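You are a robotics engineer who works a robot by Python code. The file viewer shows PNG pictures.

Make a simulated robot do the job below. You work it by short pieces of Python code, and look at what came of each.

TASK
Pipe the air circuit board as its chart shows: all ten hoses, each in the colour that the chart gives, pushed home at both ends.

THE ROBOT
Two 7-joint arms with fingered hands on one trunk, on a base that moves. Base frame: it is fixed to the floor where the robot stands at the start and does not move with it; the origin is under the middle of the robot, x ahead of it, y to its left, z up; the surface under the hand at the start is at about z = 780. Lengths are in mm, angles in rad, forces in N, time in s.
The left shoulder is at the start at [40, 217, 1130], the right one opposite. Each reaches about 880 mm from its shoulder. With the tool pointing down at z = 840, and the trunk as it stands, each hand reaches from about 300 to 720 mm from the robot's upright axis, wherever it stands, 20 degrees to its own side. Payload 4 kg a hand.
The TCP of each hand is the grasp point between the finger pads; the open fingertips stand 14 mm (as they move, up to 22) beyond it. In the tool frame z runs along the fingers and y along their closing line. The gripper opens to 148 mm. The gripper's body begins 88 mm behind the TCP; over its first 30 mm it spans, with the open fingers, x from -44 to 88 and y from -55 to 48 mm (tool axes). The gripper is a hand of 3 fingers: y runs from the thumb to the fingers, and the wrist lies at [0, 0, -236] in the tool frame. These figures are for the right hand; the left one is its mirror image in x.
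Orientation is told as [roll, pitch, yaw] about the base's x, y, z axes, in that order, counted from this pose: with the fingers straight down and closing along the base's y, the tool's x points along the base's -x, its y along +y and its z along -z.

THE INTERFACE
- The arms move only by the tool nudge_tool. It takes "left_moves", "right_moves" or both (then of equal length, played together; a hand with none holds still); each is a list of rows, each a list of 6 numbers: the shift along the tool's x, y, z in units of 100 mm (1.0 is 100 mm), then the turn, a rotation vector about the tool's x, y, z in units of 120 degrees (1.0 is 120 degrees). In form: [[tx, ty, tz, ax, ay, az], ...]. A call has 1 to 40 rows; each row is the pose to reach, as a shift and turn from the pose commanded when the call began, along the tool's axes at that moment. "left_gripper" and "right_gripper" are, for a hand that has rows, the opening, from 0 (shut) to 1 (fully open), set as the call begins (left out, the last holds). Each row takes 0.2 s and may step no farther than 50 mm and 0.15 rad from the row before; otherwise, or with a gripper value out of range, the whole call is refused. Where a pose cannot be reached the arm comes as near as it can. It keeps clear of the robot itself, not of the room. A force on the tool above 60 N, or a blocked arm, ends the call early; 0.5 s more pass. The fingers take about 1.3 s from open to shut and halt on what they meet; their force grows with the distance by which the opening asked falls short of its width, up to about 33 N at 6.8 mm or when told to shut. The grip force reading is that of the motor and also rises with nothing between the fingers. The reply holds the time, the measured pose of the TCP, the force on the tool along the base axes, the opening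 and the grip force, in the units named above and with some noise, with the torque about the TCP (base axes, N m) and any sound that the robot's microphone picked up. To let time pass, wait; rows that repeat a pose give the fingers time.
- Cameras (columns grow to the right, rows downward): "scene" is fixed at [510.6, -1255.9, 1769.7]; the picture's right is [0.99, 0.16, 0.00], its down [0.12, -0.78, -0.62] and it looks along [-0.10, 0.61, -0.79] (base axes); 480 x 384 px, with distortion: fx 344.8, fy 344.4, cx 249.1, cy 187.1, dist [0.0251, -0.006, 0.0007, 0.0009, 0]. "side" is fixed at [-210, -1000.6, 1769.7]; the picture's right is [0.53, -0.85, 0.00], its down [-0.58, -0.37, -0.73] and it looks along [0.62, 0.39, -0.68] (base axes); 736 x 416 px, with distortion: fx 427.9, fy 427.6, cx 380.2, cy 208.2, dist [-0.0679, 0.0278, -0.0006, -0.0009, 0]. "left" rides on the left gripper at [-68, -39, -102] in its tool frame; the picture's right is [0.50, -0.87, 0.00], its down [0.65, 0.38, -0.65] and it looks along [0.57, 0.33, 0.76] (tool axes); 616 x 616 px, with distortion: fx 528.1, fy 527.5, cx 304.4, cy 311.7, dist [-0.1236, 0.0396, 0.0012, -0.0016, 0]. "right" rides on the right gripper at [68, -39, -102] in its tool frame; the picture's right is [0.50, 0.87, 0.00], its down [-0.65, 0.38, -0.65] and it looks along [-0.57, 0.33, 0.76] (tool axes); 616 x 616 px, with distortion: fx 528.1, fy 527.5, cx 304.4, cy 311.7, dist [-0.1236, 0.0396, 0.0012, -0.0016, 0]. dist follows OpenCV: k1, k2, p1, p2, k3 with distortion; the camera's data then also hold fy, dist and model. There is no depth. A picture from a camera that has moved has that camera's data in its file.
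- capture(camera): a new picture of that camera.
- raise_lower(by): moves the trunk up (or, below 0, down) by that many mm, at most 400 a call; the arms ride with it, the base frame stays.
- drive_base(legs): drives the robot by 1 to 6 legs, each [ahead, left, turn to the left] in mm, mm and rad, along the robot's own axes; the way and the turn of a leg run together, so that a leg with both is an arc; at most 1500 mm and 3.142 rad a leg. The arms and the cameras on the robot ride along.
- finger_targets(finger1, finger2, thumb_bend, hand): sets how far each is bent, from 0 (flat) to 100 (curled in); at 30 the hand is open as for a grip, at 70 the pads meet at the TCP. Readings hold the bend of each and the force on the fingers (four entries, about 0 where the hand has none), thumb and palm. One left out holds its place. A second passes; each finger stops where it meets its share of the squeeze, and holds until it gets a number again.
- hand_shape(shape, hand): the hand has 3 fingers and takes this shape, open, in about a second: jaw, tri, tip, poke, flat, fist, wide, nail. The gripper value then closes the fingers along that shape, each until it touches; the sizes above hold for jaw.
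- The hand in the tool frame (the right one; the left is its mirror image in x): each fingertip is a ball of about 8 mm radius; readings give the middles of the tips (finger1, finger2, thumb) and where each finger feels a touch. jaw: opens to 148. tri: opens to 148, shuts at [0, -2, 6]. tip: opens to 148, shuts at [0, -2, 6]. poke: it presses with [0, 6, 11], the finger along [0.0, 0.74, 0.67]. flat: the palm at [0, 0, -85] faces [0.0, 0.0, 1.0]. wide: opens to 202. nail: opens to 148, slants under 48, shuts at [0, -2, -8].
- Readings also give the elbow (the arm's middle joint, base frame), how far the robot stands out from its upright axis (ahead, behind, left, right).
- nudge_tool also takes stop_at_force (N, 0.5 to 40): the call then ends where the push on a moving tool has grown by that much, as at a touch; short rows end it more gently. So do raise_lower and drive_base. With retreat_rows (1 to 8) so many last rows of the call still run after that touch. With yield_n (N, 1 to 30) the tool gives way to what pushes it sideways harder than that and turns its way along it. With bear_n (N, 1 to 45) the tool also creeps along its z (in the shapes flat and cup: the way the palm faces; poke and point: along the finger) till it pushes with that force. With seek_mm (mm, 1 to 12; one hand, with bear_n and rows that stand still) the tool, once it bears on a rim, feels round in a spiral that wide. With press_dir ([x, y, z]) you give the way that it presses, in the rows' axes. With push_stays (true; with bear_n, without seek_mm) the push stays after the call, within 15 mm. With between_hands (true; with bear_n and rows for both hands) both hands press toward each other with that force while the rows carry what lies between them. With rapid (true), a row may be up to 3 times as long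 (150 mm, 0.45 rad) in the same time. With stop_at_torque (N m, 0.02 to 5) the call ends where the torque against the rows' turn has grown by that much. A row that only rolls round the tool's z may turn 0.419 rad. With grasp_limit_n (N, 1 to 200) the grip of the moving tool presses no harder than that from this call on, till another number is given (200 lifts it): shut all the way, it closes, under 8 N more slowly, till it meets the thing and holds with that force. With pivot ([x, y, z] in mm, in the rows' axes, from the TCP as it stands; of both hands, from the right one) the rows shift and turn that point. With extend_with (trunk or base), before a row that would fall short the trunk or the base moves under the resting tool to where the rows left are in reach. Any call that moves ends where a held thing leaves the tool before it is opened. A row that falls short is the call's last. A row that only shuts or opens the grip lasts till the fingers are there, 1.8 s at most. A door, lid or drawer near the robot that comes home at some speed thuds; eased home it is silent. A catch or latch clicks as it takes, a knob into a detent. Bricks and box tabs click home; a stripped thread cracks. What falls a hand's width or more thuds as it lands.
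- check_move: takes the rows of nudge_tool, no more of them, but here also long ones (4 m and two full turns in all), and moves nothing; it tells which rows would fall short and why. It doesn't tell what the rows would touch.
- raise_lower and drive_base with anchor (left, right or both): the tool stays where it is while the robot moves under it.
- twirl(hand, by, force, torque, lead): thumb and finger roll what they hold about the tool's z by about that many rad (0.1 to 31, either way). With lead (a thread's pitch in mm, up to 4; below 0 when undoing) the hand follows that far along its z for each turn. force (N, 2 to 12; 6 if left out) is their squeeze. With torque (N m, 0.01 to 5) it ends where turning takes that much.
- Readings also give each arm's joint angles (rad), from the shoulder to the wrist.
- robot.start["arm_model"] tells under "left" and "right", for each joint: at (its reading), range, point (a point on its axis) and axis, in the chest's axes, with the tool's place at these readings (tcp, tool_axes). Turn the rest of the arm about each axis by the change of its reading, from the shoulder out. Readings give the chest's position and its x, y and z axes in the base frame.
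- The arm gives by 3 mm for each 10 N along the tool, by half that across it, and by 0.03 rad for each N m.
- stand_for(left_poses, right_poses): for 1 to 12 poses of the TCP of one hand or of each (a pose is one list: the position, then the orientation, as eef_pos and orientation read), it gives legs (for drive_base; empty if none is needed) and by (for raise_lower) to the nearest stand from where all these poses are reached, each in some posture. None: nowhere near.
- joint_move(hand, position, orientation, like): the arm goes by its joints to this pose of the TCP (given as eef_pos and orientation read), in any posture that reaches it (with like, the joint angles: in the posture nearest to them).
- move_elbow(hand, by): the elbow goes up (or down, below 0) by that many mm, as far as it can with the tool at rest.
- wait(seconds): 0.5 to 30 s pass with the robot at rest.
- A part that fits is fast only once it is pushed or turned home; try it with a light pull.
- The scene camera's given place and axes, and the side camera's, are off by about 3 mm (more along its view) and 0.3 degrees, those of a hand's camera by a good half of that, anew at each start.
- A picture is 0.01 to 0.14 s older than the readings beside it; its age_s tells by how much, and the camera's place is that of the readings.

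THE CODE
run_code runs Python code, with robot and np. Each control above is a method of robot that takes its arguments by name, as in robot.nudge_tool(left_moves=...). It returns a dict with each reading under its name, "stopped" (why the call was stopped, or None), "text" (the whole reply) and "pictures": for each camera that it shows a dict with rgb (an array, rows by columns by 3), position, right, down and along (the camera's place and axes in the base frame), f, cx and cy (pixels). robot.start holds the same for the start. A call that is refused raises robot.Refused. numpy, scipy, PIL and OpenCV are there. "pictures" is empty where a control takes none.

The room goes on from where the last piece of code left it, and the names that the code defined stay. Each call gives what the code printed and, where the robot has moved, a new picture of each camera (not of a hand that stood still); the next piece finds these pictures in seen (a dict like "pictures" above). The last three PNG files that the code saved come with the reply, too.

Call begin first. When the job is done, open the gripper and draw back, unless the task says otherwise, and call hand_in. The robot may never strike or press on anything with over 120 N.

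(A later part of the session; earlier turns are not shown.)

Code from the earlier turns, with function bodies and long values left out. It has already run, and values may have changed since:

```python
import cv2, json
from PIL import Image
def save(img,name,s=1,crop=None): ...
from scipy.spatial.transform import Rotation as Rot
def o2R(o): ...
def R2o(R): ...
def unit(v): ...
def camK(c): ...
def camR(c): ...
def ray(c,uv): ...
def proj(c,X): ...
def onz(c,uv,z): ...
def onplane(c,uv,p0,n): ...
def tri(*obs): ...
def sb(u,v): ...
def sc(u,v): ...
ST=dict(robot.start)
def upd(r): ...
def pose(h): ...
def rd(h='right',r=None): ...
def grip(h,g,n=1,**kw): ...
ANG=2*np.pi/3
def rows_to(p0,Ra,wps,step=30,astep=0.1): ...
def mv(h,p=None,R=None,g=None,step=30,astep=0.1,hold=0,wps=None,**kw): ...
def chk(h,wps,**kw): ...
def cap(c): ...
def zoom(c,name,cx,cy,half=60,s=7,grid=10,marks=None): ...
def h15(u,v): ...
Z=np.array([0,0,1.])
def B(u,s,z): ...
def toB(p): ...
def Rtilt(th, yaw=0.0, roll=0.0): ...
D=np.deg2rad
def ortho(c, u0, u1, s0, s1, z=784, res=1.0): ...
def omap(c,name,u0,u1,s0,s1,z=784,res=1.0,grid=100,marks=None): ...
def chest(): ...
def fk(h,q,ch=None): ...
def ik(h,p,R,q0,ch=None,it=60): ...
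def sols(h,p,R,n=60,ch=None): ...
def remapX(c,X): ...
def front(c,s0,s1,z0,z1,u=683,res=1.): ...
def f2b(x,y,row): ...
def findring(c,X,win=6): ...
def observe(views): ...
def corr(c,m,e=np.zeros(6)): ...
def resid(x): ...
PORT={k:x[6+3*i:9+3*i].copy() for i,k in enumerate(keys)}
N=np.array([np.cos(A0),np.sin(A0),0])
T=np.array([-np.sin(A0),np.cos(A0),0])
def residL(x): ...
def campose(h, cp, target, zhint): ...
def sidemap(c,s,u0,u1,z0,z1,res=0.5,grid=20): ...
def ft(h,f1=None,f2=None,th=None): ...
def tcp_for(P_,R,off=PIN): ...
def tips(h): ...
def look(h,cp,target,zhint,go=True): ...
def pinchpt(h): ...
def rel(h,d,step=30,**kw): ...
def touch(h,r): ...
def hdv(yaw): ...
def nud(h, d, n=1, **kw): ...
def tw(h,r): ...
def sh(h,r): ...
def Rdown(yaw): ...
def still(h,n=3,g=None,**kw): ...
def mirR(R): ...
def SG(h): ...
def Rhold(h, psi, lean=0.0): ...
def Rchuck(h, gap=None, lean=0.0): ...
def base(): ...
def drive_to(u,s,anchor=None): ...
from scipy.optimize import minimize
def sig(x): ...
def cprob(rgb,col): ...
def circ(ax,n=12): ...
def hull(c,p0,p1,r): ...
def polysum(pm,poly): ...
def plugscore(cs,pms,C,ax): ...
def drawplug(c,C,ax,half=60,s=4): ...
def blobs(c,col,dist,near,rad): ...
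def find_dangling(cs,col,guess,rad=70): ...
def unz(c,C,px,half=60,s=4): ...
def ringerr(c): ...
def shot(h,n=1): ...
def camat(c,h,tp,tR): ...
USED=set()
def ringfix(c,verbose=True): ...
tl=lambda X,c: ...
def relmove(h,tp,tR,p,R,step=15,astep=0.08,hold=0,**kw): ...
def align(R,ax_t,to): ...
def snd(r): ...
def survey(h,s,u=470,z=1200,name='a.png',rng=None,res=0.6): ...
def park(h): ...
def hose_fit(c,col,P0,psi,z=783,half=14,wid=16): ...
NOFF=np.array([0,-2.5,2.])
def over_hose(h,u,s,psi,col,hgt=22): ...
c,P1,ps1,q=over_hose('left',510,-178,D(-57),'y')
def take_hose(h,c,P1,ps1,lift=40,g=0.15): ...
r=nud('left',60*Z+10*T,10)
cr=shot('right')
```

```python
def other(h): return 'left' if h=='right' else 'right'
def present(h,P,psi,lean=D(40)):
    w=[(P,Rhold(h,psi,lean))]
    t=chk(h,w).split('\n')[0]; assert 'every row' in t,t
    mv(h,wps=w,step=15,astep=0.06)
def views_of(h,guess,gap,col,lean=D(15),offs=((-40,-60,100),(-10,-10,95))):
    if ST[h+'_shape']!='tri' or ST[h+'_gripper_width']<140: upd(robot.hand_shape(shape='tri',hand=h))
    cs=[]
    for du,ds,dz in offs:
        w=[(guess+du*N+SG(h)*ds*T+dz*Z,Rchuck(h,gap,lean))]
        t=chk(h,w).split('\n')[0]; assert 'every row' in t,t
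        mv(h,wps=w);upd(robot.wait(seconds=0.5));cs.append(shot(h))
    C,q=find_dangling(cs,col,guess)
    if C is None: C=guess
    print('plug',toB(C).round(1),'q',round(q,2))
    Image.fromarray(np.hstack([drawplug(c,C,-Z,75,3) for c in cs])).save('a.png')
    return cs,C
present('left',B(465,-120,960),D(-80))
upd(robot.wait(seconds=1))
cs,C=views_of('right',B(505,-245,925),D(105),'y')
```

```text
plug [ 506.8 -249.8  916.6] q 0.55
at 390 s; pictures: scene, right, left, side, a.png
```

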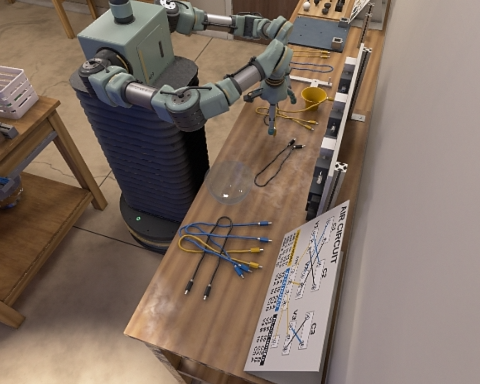

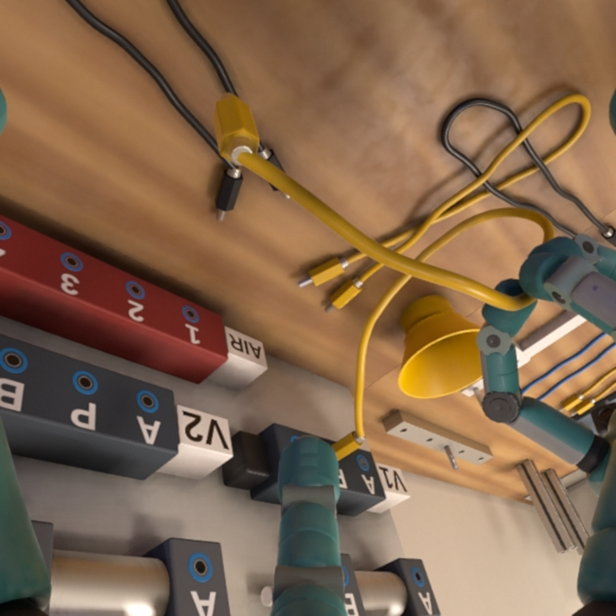

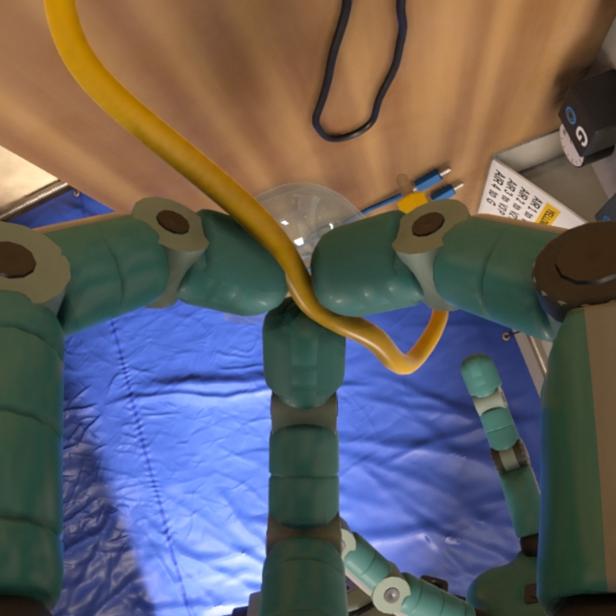

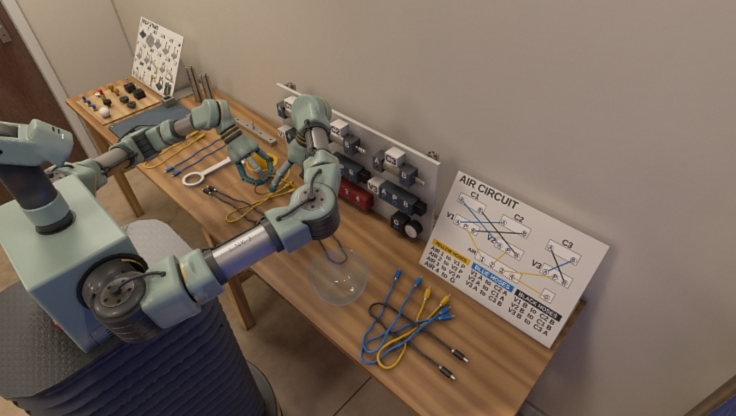

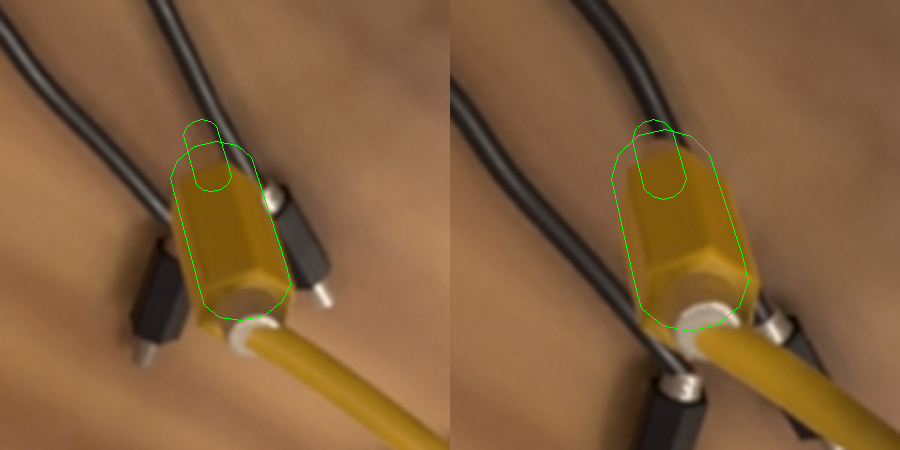

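```python
RS,LS,LP,LF=7.5,28.,12.,6.3
def pmask(shape,poly,o):
    m=np.zeros(shape,np.uint8); cv2.fillConvexPoly(m,np.round((poly-o)*3*16+16).astype(np.int32),255,cv2.LINE_8,4); return m
def plugscore(cs,pms,C,ax):
    s=0
    for c,pm in zip(cs,pms):
        ho=hull(c,C-ax*(LS/2+2.5),C+ax*(LS/2+2.5),RS+2.5)
        x0,y0=np.floor(ho.min(0)).astype(int)-1;x1,y1=np.ceil(ho.max(0)).astype(int)+2
        H,W=pm.shape
        if x1-x0>300 or y1-y0>300 or x0<0 or y0<0 or x1>W or y1>H: s-=1; continue
        shp=((y1-y0)*3,(x1-x0)*3);o=np.array([x0,y0])
        dn=lambda m:cv2.resize(m,(x1-x0,y1-y0),interpolation=cv2.INTER_AREA)/255.
        mo=dn(pmask(shp,ho,o));mi=dn(pmask(shp,hull(c,C-ax*LS/2,C+ax*LS/2,RS),o));mf=dn(pmask(shp,hull(c,C-ax*LS/2,C-ax*(LS/2+LF),4.7),o))
        p=pm[y0:y1,x0:x1]-0.5
        w=(mi-(mo-mi))*(1-mf)
        s+=(w*p).sum()/np.abs(w).sum()*2
    return s/len(cs)
C,q=find_dangling(cs,'y',C);print(toB(C),q)
Image.fromarray(np.hstack([drawplug(c,C,-Z,75,3) for c in cs])).save('a.png')
F,e=tri((cs[0],unz(cs[0],B(506.8,-249.8,916.6),(254,337),75,3)),(cs[1],unz(cs[1],B(506.8,-249.8,916.6),(708-450,331),75,3)));print(toB(F-20.3*Z),e)
```

```text
[ 508.813 -246.918  916.914] 0.7351795354413597
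[ 507.565 -249.149  920.685] [0.6, 0.6]
at 390 s; pictures: a.png
```

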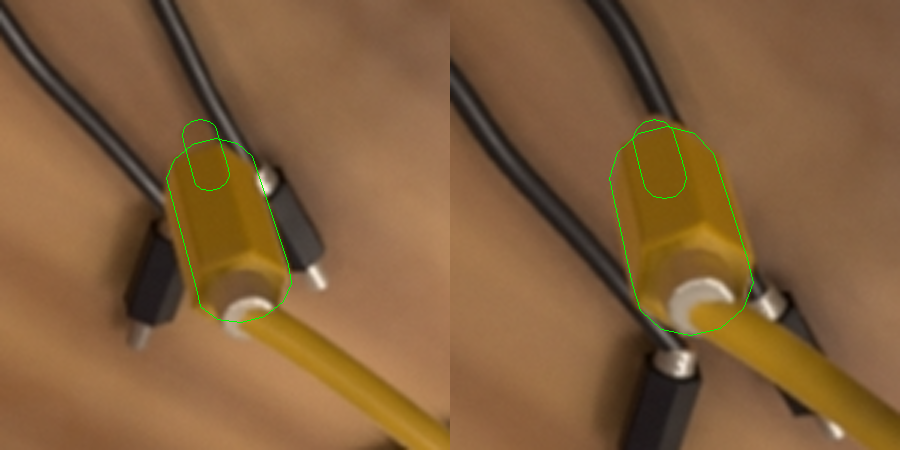

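```python
def refit(cs,col,C):
    pms=[cprob(c['rgb'],col) for c in cs]
    for sc0 in (3,1):
        o=minimize(lambda x:-plugscore(cs,pms,x,-Z),C,method='Nelder-Mead',options=dict(initial_simplex=np.vstack([C,C+sc0*np.eye(3)]),xatol=0.1,fatol=1e-3));C=o.x
    return o.x,-o.fun
cs2,_=views_of('right',C,D(105),'y',offs=((25,-80,85),(-55,-10,85)))
C,q=refit(cs+cs2,'y',C);print(toB(C),q)
def chuck_to(h,C,gap,lean,cs,col):
    Rk=Rchuck(h,gap,lean)
    tgt=lambda C:tcp_for(C+4.5*Z,Rk,np.array([0,0,6.]))
    mv(h,tgt(C)+50*Z,Rk,g=0.3,hold=3)
    mv(h,tgt(C)+8*Z,Rk,step=10,hold=1)
    c=shot(h);C,q=refit(cs+[c,c],col,C);print('plug',toB(C).round(1),round(q,2))
    relmove(h,c['tp'],c['tR'],tgt(C),Rk,step=5,hold=1)
    c=shot(h);Image.fromarray(drawplug(c,C,-Z,110,2.5)).save('b.png')
    return C
C=chuck_to('right',C,D(108),D(16),cs+cs2,'y')
```

```text
plug [ 508.3 -249.5  920.8] q 0.77
[ 507.992 -249.058  920.384] 0.7344279792688154
plug [ 508.8 -248.8  919.2] 0.72
at 398 s; pictures: scene, right, side, a.png, b.png
```

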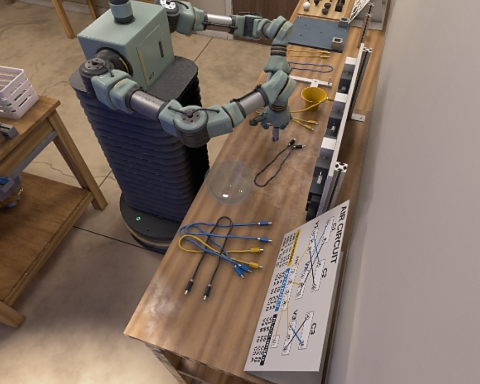

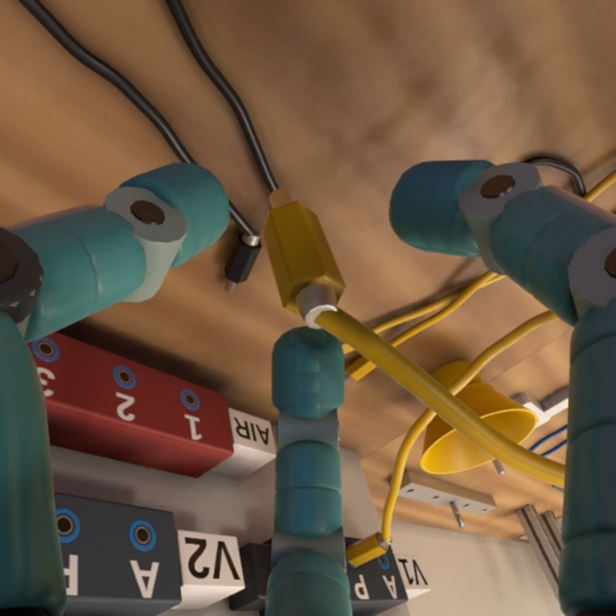

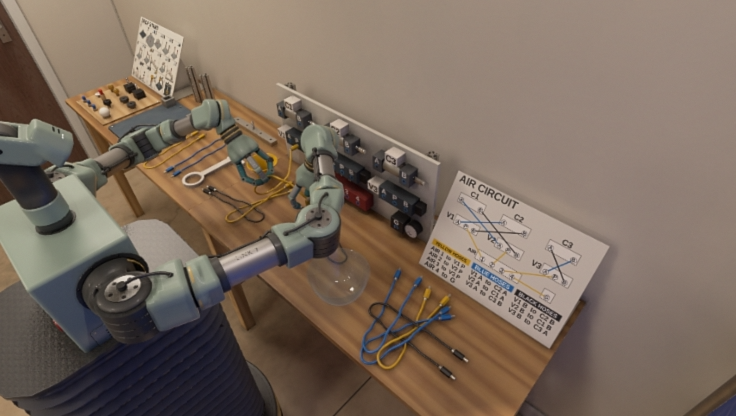

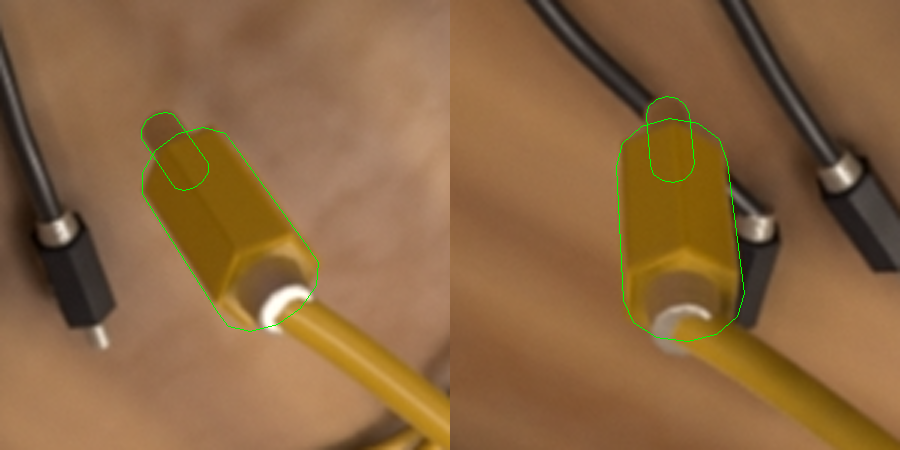

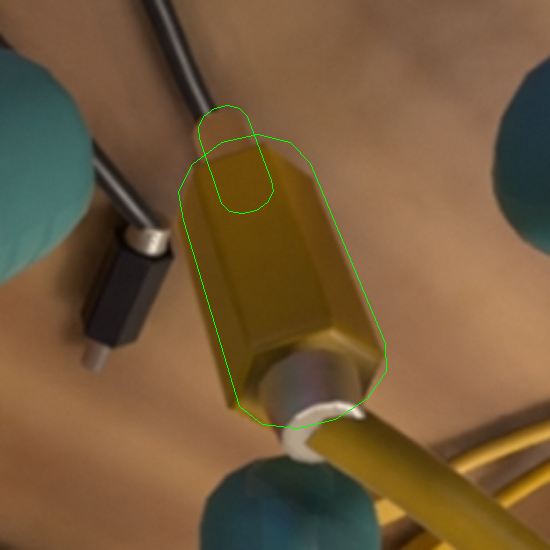

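```python
r=still('right',8,g=0,grasp_limit_n=20);sh('right',r);print(ST['right_fingertips'],touch('right',r))
c0=shot('right')
r=upd(robot.wait(seconds=5));sh('right',r);print(ST['right_fingertips'],touch('right',r))
c1=shot('right')
save(np.hstack([c['rgb'][150:390,190:430] for c in (c0,c1)]),'a.png',2.5)
```

```text
F [1.0, 0.9, 0.0] tipz [927.  927.7 922.8] bend [68.0, 67.0, 69.0] ff [17.7, 17.4, 0.0, 0.1, 17.4] touch [[502.8, -246.5, 926.4], [515.5, -241.6, 926.8], [510.2, -251.1, 924.2]] 
[[9.7, 5.5, 5.0], [-13.7, 7.3, 4.8], [0.4, -7.2, 5.7]] ['right_touch: [[5.4, 3.7, 5.1], [-8.2, 4.6, 4.9], [-0.3, -3.3, 5.4]]']
  F [0.8, 0.2, 0.0] tipz [927.  927.7 923.4] bend [69.0, 67.0, 69.0] ff [19.0, 18.1, 0.0, 0.1, 17.4] touch [[501.7, -247.0, 926.8], [515.2, -242.1, 927.4], [509.8, -252.0, 924.4]] 
[[9.7, 5.5, 5.0], [-12.1, 6.9, 4.7], [-0.1, -7.3, 5.1]] ['right_touch: [[6.6, 3.7, 4.7], [-7.8, 4.4, 4.3], [0.4, -3.9, 5.0]]']
at 406 s; pictures: scene, right, side, a.png
```

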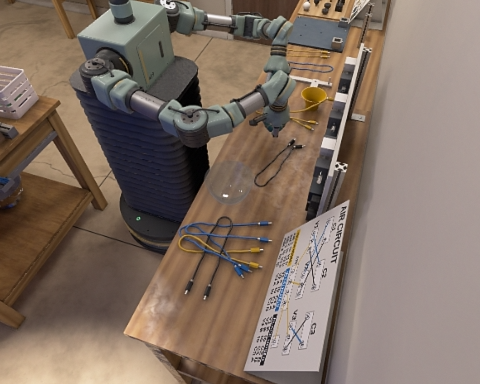

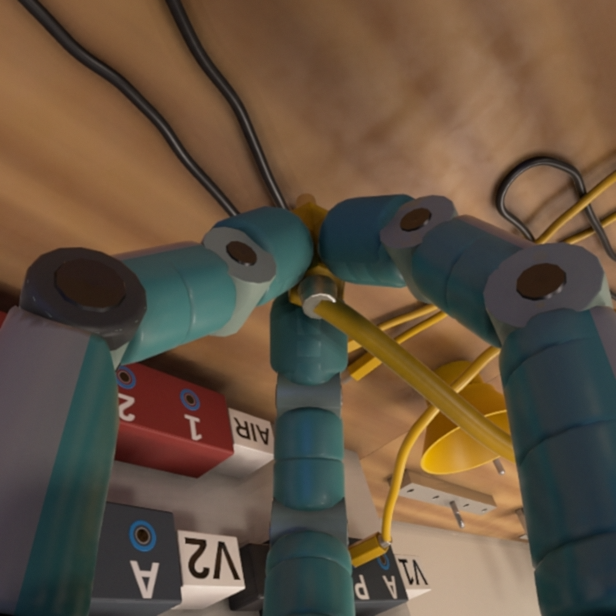

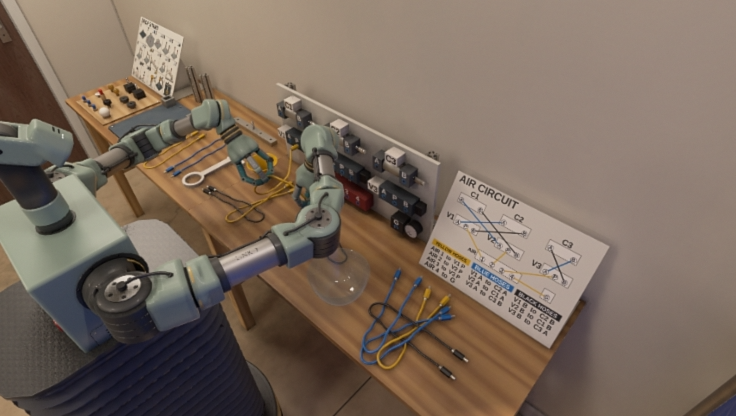

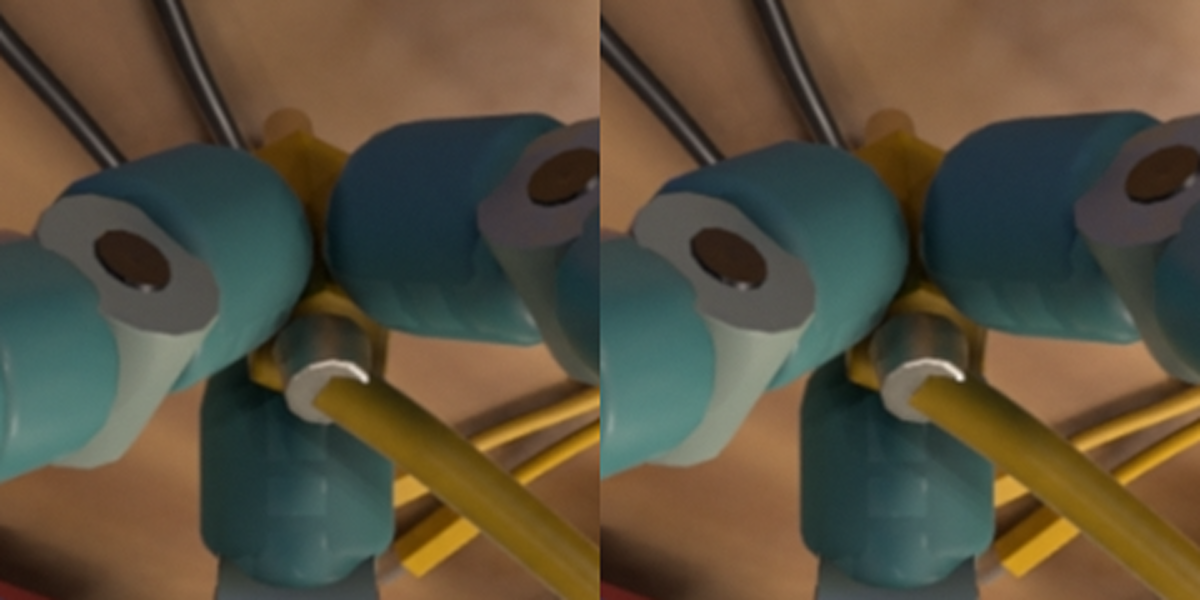

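```python
def letgo(h):
    grip(h,0.4,5)
    p,R=pose(h);mv(h,p-55*R[:,2]+30*Z,step=15)
    upd(robot.hand_shape(shape='jaw',hand=h))
letgo('left')
look('left',B(520,130,960),B(580,-100,810),N,False)
mv('left',B(500,60,1000),Rtilt(D(60),D(-30)))
mv('right',wps=[(B(520,-200,930),Rtilt(D(15))),(B(560,-105,850),Rtilt(D(55)))],step=15,astep=0.07)
look('left',B(510,170,960),B(580,-105,820),N)
upd(robot.wait(seconds=0.5))
cl=shot('left');cr=shot('right')
Cn=cr['tp']+cr['tR']@np.array([0,1.5,10.5])
Image.fromarray(np.hstack([drawplug(cl,Cn,cr['tR'][:,2],60,5),drawplug(cr,Cn,cr['tR'][:,2],100,3)])).save('a.png')
```

```text
tcp [555.  26. 892.] tips/wrist [[511.0, -32.0, 854.0], [584.0, 89.0, 849.0], [584.0, 12.0, 968.0], [366.0, 144.0, 969.0]] every row is in reach
tcp [546.  60. 904.] tips/wrist [[502.0, -2.0, 872.0], [575.0, 118.0, 854.0], [575.0, 54.0, 980.0], [356.0, 184.0, 967.0]] every row is in reach
at 422 s; pictures: scene, right, left, side, a.png
```

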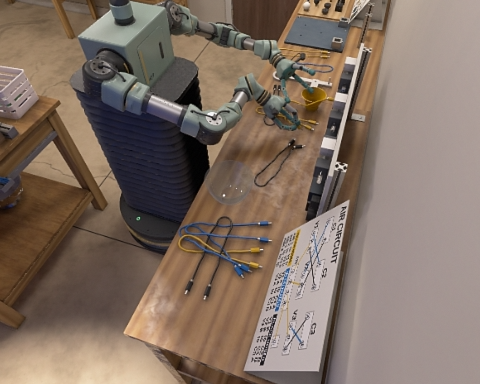

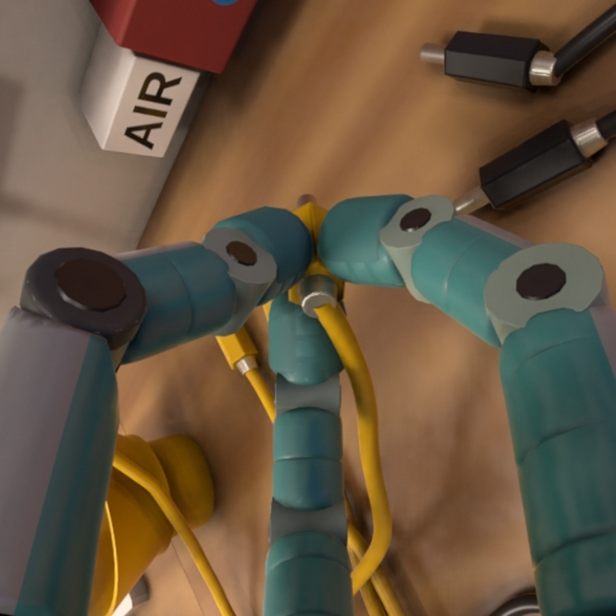

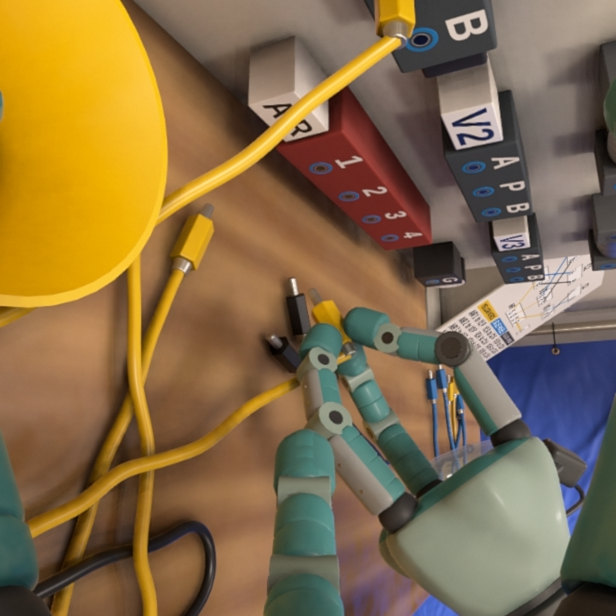

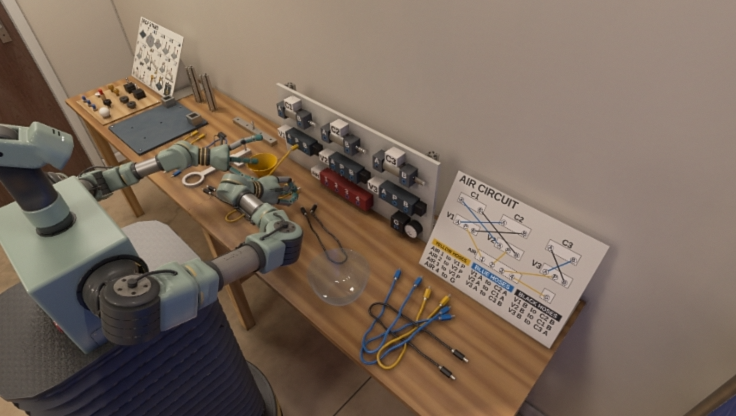

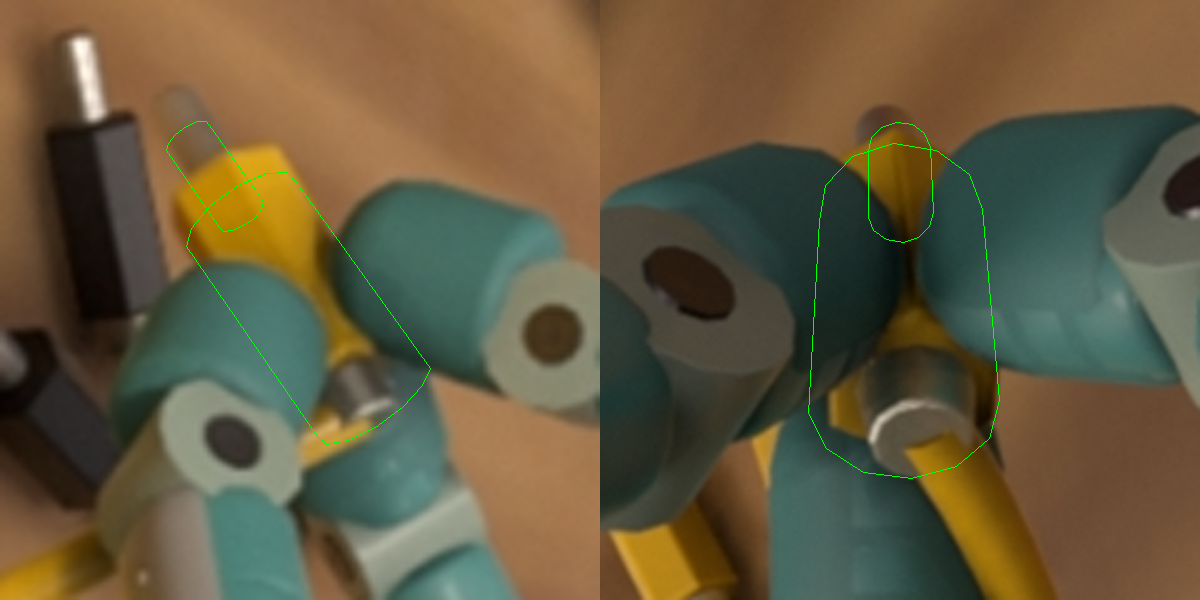

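```python
rel('left',45*Z)
OBS={'funnel':(585,90,53,858),'bowl':(415,-470,87,875)}
def hand_spheres(h,tipsT=None):
    t=np.array(ST[h+'_fingertips'] if tipsT is None else tipsT,float);S_=[]
    az=[np.array([.866*SG(h),.5,0]),np.array([-.866*SG(h),.5,0]),np.array([0,-1.,0])]
    for k in range(3):
        r=t[k]@az[k];nail=t[k][2]<-3
        kn=az[k]*(max(50,r*0.55+28)+(8 if nail else 0))+[0,0,-40];root=az[k]*35+[0,0,-85]
        for a in (0,.33,.66,1): S_.append((*(t[k]*(1-a)+kn*a),9.5))
        S_.append((*((kn+root)/2),10))
    for a in np.arange(6)*np.pi/3+np.pi/6: S_.append((35*np.cos(a),35*np.sin(a),-98,13.5))
    S_+=[(0,0,-115,38),(0,0,-155,32),(0,0,-190,38),(0,0,-236,55),(72*SG(h),-41,-108,20)]
    return np.array(S_)
def clearance(h,p,R,tipsT=None,skip=()):
    S_=hand_spheres(h,tipsT);X=toB(S_[:,:3]@R.T+p);r=S_[:,3];out={}
    out['table']=np.min(np.where(X[:,0]>298-r,X[:,2]-r-780,999))
    inb=(X[:,1]>-570-r)&(X[:,1]<135+r)&(X[:,2]<1115+r)
    out['board']=np.min(np.where(inb,684-X[:,0]-r,999))
    out['chart']=np.min(np.where((X[:,1]<-540+r)&(X[:,2]<1080+r),645+(X[:,2]-780)*0.45-X[:,0]-r*1.1,999))
    for k,(u,s,rad,top) in OBS.items():
        dr=np.maximum(np.hypot(X[:,0]-u,X[:,1]-s)-rad,0);dz=np.maximum(X[:,2]-top,0)
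        out[k]=np.min(np.hypot(dr,dz)-r)
    if USED:
        Pq=np.array([toB(PORT[k])-[d,0,0] for k in USED for d in (10,26)])
        out['plugs']=np.min(np.linalg.norm(X[:,None]-Pq[None],axis=2)-r[:,None]-8)
    o=other(h);po,Ro=pose(o);So=hand_spheres(o);Xo=toB(So[:,:3]@Ro.T+po)
    out['hand']=np.min(np.linalg.norm(X[:,None]-Xo[None],axis=2)-r[:,None]-So[None,:,3])
    for k in skip: out.pop(k,None)
    k=min(out,key=out.get);return k,round(float(out[k]),1)
def path_clear(h,wps,skip=(),tipsT=None):
    p0,Ra=pose(h);rows=np.array(rows_to(p0,Ra,wps,15,0.08));worst=('none',999)
    for r in rows:
        c=clearance(h,p0+Ra@r[:3]*100,Ra@Rot.from_rotvec(r[3:]*ANG).as_matrix(),tipsT,skip)
        if c[1]<worst[1]: worst=c
    return worst
_mv=mv
def mv(h,p=None,R=None,wps=None,minclear=6,skip=(),**kw):
    p0,Ra=pose(h)
    if wps is None: wps=[(p0 if p is None else np.array(p,float), Ra if R is None else R)]
    w=path_clear(h,wps,skip)
    assert w[1]>=minclear,('too close',h,w)
    return _mv(h,wps=wps,**kw)
def look(h,cp,target,zhint,go=True):
    p,R=campose(h,cp,target,zhint)
    t=chk(h,[(p,R)]).split('\n')[0];w=path_clear(h,[(p,R)])
    print('look tcp',toB(p).round(),w,t[:120])
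    if go and 'every row' in t and w[1]>10: mv(h,p,R); return True
    return False
print(clearance('left',*pose('left')),clearance('right',*pose('right')))
look('left',B(490,120,990),B(585,-105,800),N)
c0=shot('right');l0=shot('left')
r=still('right',3,g=0,grasp_limit_n=10);print(ST['right_finger forces'])
r=nud('right',-50*Z,20,stop_at_force=1.5);sh('right',r);print(toB(pose('right')[0]))
for i in range(4):
    r=nud('right',-2.5*Z,2);sh('right',r)
c1=shot('right');l1=shot('left')
r=nud('right',20*Z,4)
upd(robot.wait(seconds=0.5));c2=shot('right');l2=shot('left')
upd(robot.wait(seconds=5));c3=shot('right');l3=shot('left');sh('right',r)
save(np.hstack([c['rgb'][170:340,230:380] for c in (c0,c1,c2,c3)]),'a.png',2)
Image.fromarray(np.hstack([sidemap(l,-105,540,615,toB(c['tp'])[2]-40,toB(c['tp'])[2]+35,0.25,10) for l,c in ((l0,c0),(l1,c1),(l2,c2),(l3,c3))])).save('b.png')
```

```text
('funnel', 30.6) ('hand', 48.5)
look tcp [537.  28. 912.] ('funnel', 11.5) every row is in reach
[10.1, 9.8, 0.0, 0.0, 9.9, 0.1]
  F [-0.4, 0.8, 1.1] tipz [795.6 794.6 806. ] bend [68.0, 67.0, 69.0] ff [9.4, 9.1, 0.1, 0.0, 9.8] touch [[561.4, -111.1, 796.3], [560.2, -96.8, 796.1], [565.4, -104.2, 803.0]] stopped in row 20 (right hand): the force on the tool changed by as mu
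[ 559.679 -104.565  802.9  ]
  F [-1.0, 0.0, 3.5] tipz [794.5 793.5 804.9] bend [68.0, 67.0, 69.0] ff [9.4, 8.9, 0.0, 0.0, 11.4] touch [[560.5, -109.1, 795.1], [559.5, -96.1, 794.8], [566.0, -104.0, 801.2]] 
  F [-2.2, 0.4, 4.9] tipz [792.5 791.6 802.9] bend [68.0, 67.0, 69.0] ff [9.5, 8.9, 0.0, 0.0, 12.6] touch [[559.3, -109.3, 793.7], [559.0, -96.0, 793.0], [565.2, -103.9, 800.2]] 
  F [-2.1, -0.4, 6.0] tipz [792.  791.  802.4] bend [68.0, 67.0, 69.0] ff [9.5, 9.0, 0.1, 0.1, 13.9] touch [[558.6, -112.3, 794.2], [559.1, -97.1, 792.9], [566.4, -106.0, 799.4]] 
  F [-2.1, -0.6, 9.5] tipz [791.5 790.5 801.9] bend [68.0, 67.0, 68.0] ff [8.8, 8.7, 0.0, 0.0, 15.1] touch [[559.0, -112.4, 793.3], [559.0, -97.2, 792.5], [565.6, -105.1, 798.8]] 
  F [0.2, -0.6, 0.3] tipz [806.6 805.6 817. ] bend [68.0, 67.0, 68.0] ff [9.0, 9.1, 0.1, 0.0, 8.7] touch [[561.6, -110.2, 808.3], [560.1, -96.0, 807.3], [566.3, -103.7, 814.3]]
at 439 s; pictures: scene, right, left, side, a.png, b.png
```

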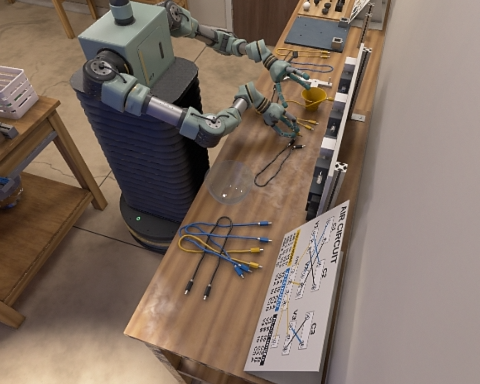

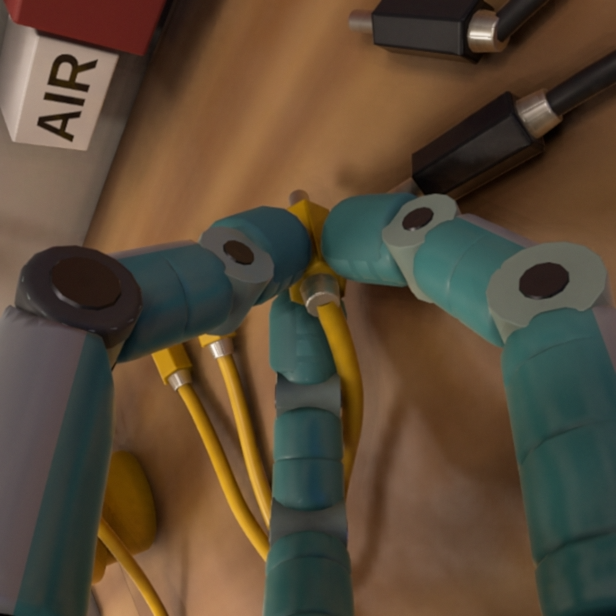

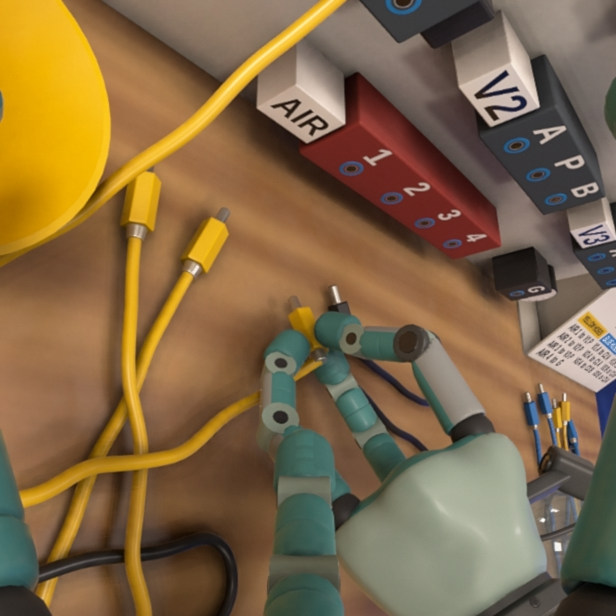

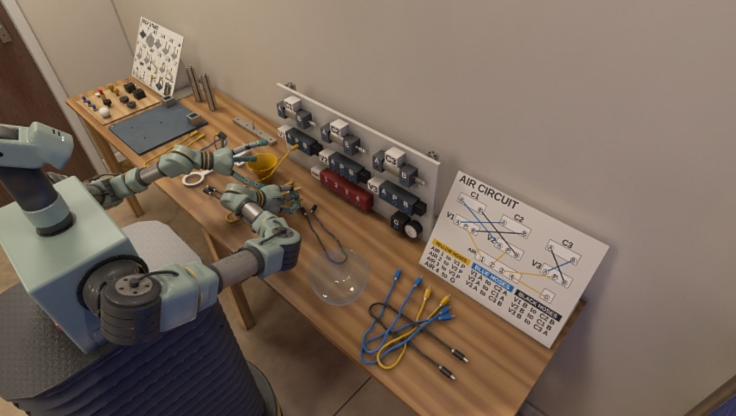

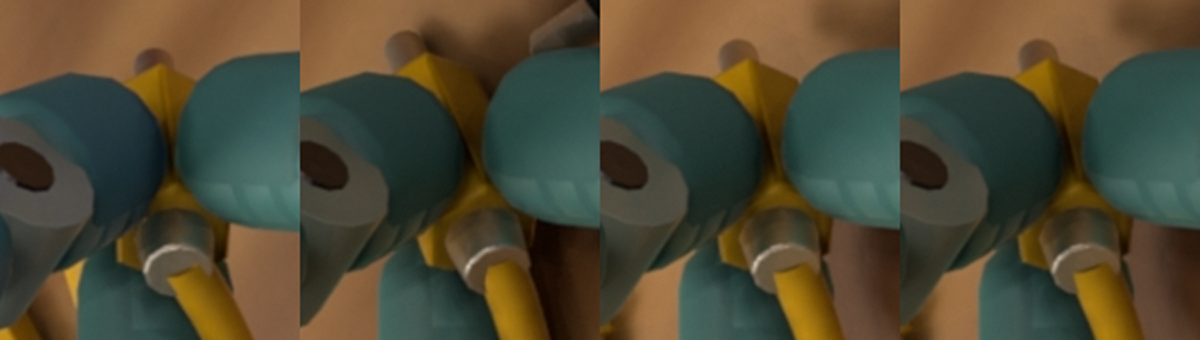

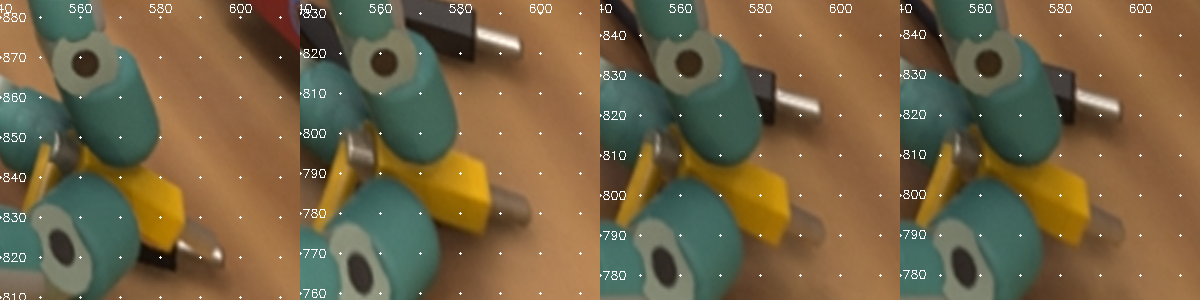

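```python
mv('right',B(565,-95,835),Rtilt(D(35)),step=8,astep=0.05)
r=still('right',4,g=0,grasp_limit_n=5);print(ST['right_finger forces'])
r=nud('right',-30*Z,15,stop_at_force=1.0);sh('right',r);print(toB(pose('right')[0]))
for i in range(6):
    r=nud('right',-2.5*Z-2.5*N,2);sh('right',r)
    if tips('right')[:2,2].min()<792 or ST['right_ft_force'][2]>10: break
c1=shot('right');l1=shot('left')
r=still('right',4,g=0,grasp_limit_n=15);sh('right',r)
r=nud('right',20*Z,4)
upd(robot.wait(seconds=0.5));c2=shot('right');l2=shot('left')
upd(robot.wait(seconds=5));c3=shot('right');l3=shot('left');sh('right',r)
save(np.hstack([c['rgb'][160:340,220:380] for c in (c1,c2,c3)]),'a.png',2)
Image.fromarray(np.hstack([sidemap(l,-95,530,610,toB(c['tp'])[2]-45,toB(c['tp'])[2]+35,0.25,10) for l,c in ((l1,c1),(l2,c2),(l3,c3))])).save('b.png')
```

```text
[4.5, 4.6, 0.1, 0.0, 4.3, 0.0]
  F [-0.4, -0.7, 0.7] tipz [805.  805.7 814.2] bend [67.0, 66.0, 69.0] ff [4.4, 4.5, 0.0, 0.0, 5.0] touch [[564.1, -102.0, 807.5], [563.2, -88.1, 806.7], [570.7, -96.1, 811.0]] stopped in row 13 (right hand): the force on the tool changed by as mu
[564.056 -96.224 814.   ]
  F [1.2, -0.4, 3.0] tipz [803.7 803.7 812.9] bend [67.0, 66.0, 69.0] ff [4.2, 4.0, 0.0, 0.0, 6.0] touch [[560.4, -101.8, 806.7], [559.2, -87.2, 806.2], [568.2, -95.6, 809.0]] 
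  F [-0.1, -0.3, 2.4] tipz [799.9 799.6 809. ] bend [67.0, 66.0, 69.0] ff [4.4, 3.9, 0.0, 0.1, 7.7] touch [[558.6, -102.3, 802.4], [556.9, -87.9, 802.7], [566.0, -96.0, 805.6]] 
  F [1.0, -0.8, 2.2] tipz [796.8 796.6 806. ] bend [67.0, 66.0, 69.0] ff [4.7, 4.1, 0.0, 0.0, 8.7] touch [[555.3, -100.6, 798.7], [555.1, -85.8, 799.0], [563.3, -94.9, 801.9]] 
  F [-0.1, -2.2, 2.1] tipz [795.8 795.6 805. ] bend [67.0, 65.0, 69.0] ff [4.6, 4.5, 0.1, 0.0, 9.4] touch [[553.0, -101.3, 797.0], [553.0, -85.9, 796.8], [561.9, -95.0, 800.8]] 
  F [1.0, -1.1, 3.9] tipz [794.  793.9 803.3] bend [66.0, 65.0, 69.0] ff [4.3, 4.8, 0.1, 0.0, 10.6] touch [[550.0, -102.7, 794.4], [548.7, -88.0, 794.9], [562.0, -95.7, 798.0]] 
  F [2.1, 0.8, 5.8] tipz [791.8 792.4 803.1] bend [66.0, 65.0, 69.0] ff [4.3, 4.8, 0.0, 0.0, 12.8] touch [[549.2, -102.9, 792.8], [548.0, -87.3, 793.7], [562.2, -94.8, 796.5]] 
  F [0.2, 0.2, 4.9] tipz [795.  793.9 801.5] bend [69.0, 68.0, 71.0] ff [12.7, 12.4, 0.1, 0.1, 16.8] touch [[551.2, -101.7, 789.3], [548.7, -89.1, 787.4], [557.7, -96.3, 793.5]] 
  F [-0.3, 0.4, 0.4] tipz [811.9 813.1 817. ] bend [69.0, 70.0, 73.0] ff [14.5, 12.2, 0.0, 0.0, 0.0] touch [[549.2, -102.2, 807.4], [548.3, -89.1, 808.1]]
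at 458 s; pictures: scene, right, side, a.png, b.png
```

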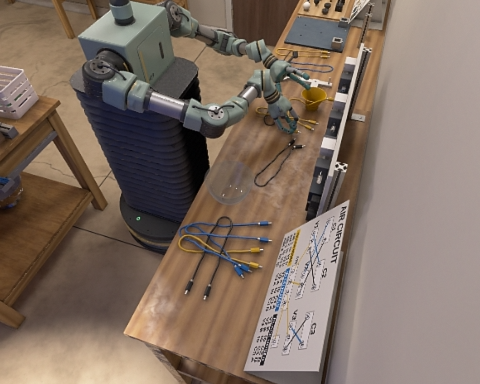

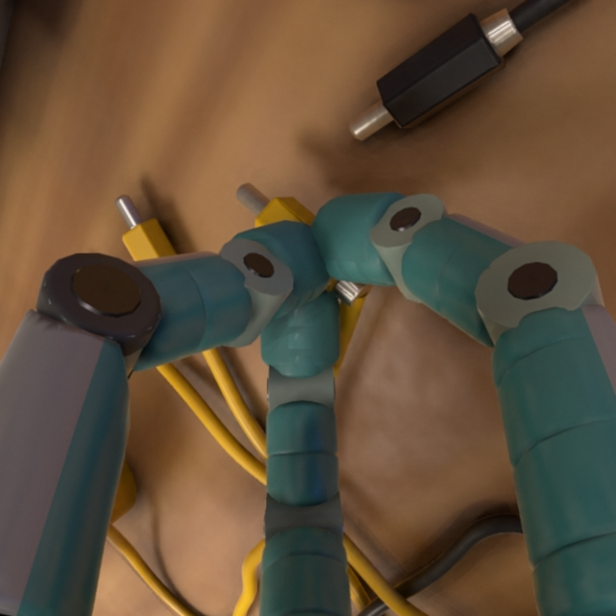

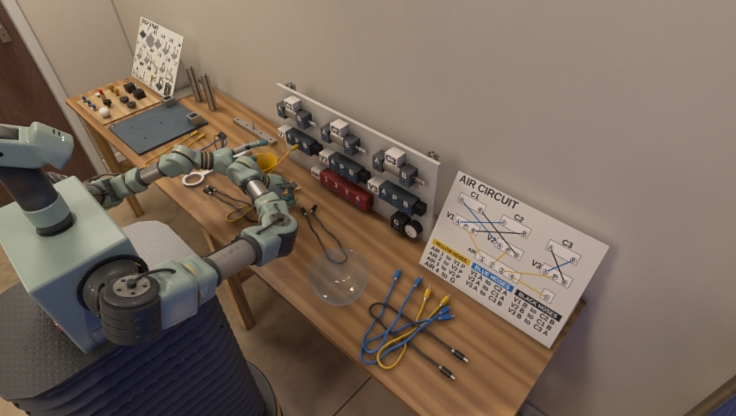

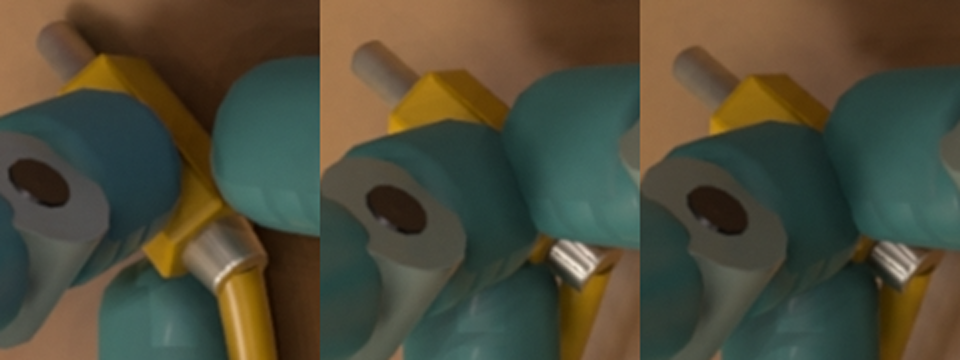

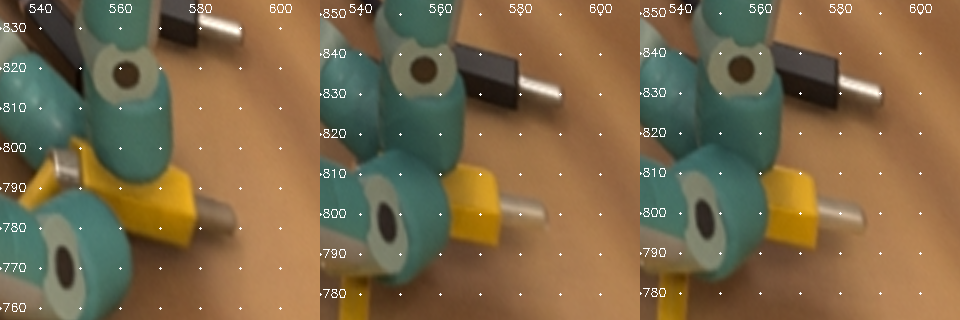

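```python
r=nud('right',-18*Z,9,stop_at_force=1.5);sh('right',r)
grip('right',0.2,4)
nud('right',50*Z,4)
mv('left',B(480,100,1060),Rtilt(D(40)))
mv('right',B(520,-200,1040),Rtilt(D(45)))
cs_=survey('right',-100,u=480)
```

```text
F [-0.6, 1.1, 0.3] tipz [797.4 798.6 802.5] bend [69.0, 70.0, 73.0] ff [14.1, 11.8, 0.1, 0.0, 0.1] touch [[549.1, -101.5, 793.4], [548.3, -91.5, 798.2]] stopped in row 9 (right hand): the force on the tool changed by as muc
at 474 s; pictures: scene, right, left, side, a.png
```

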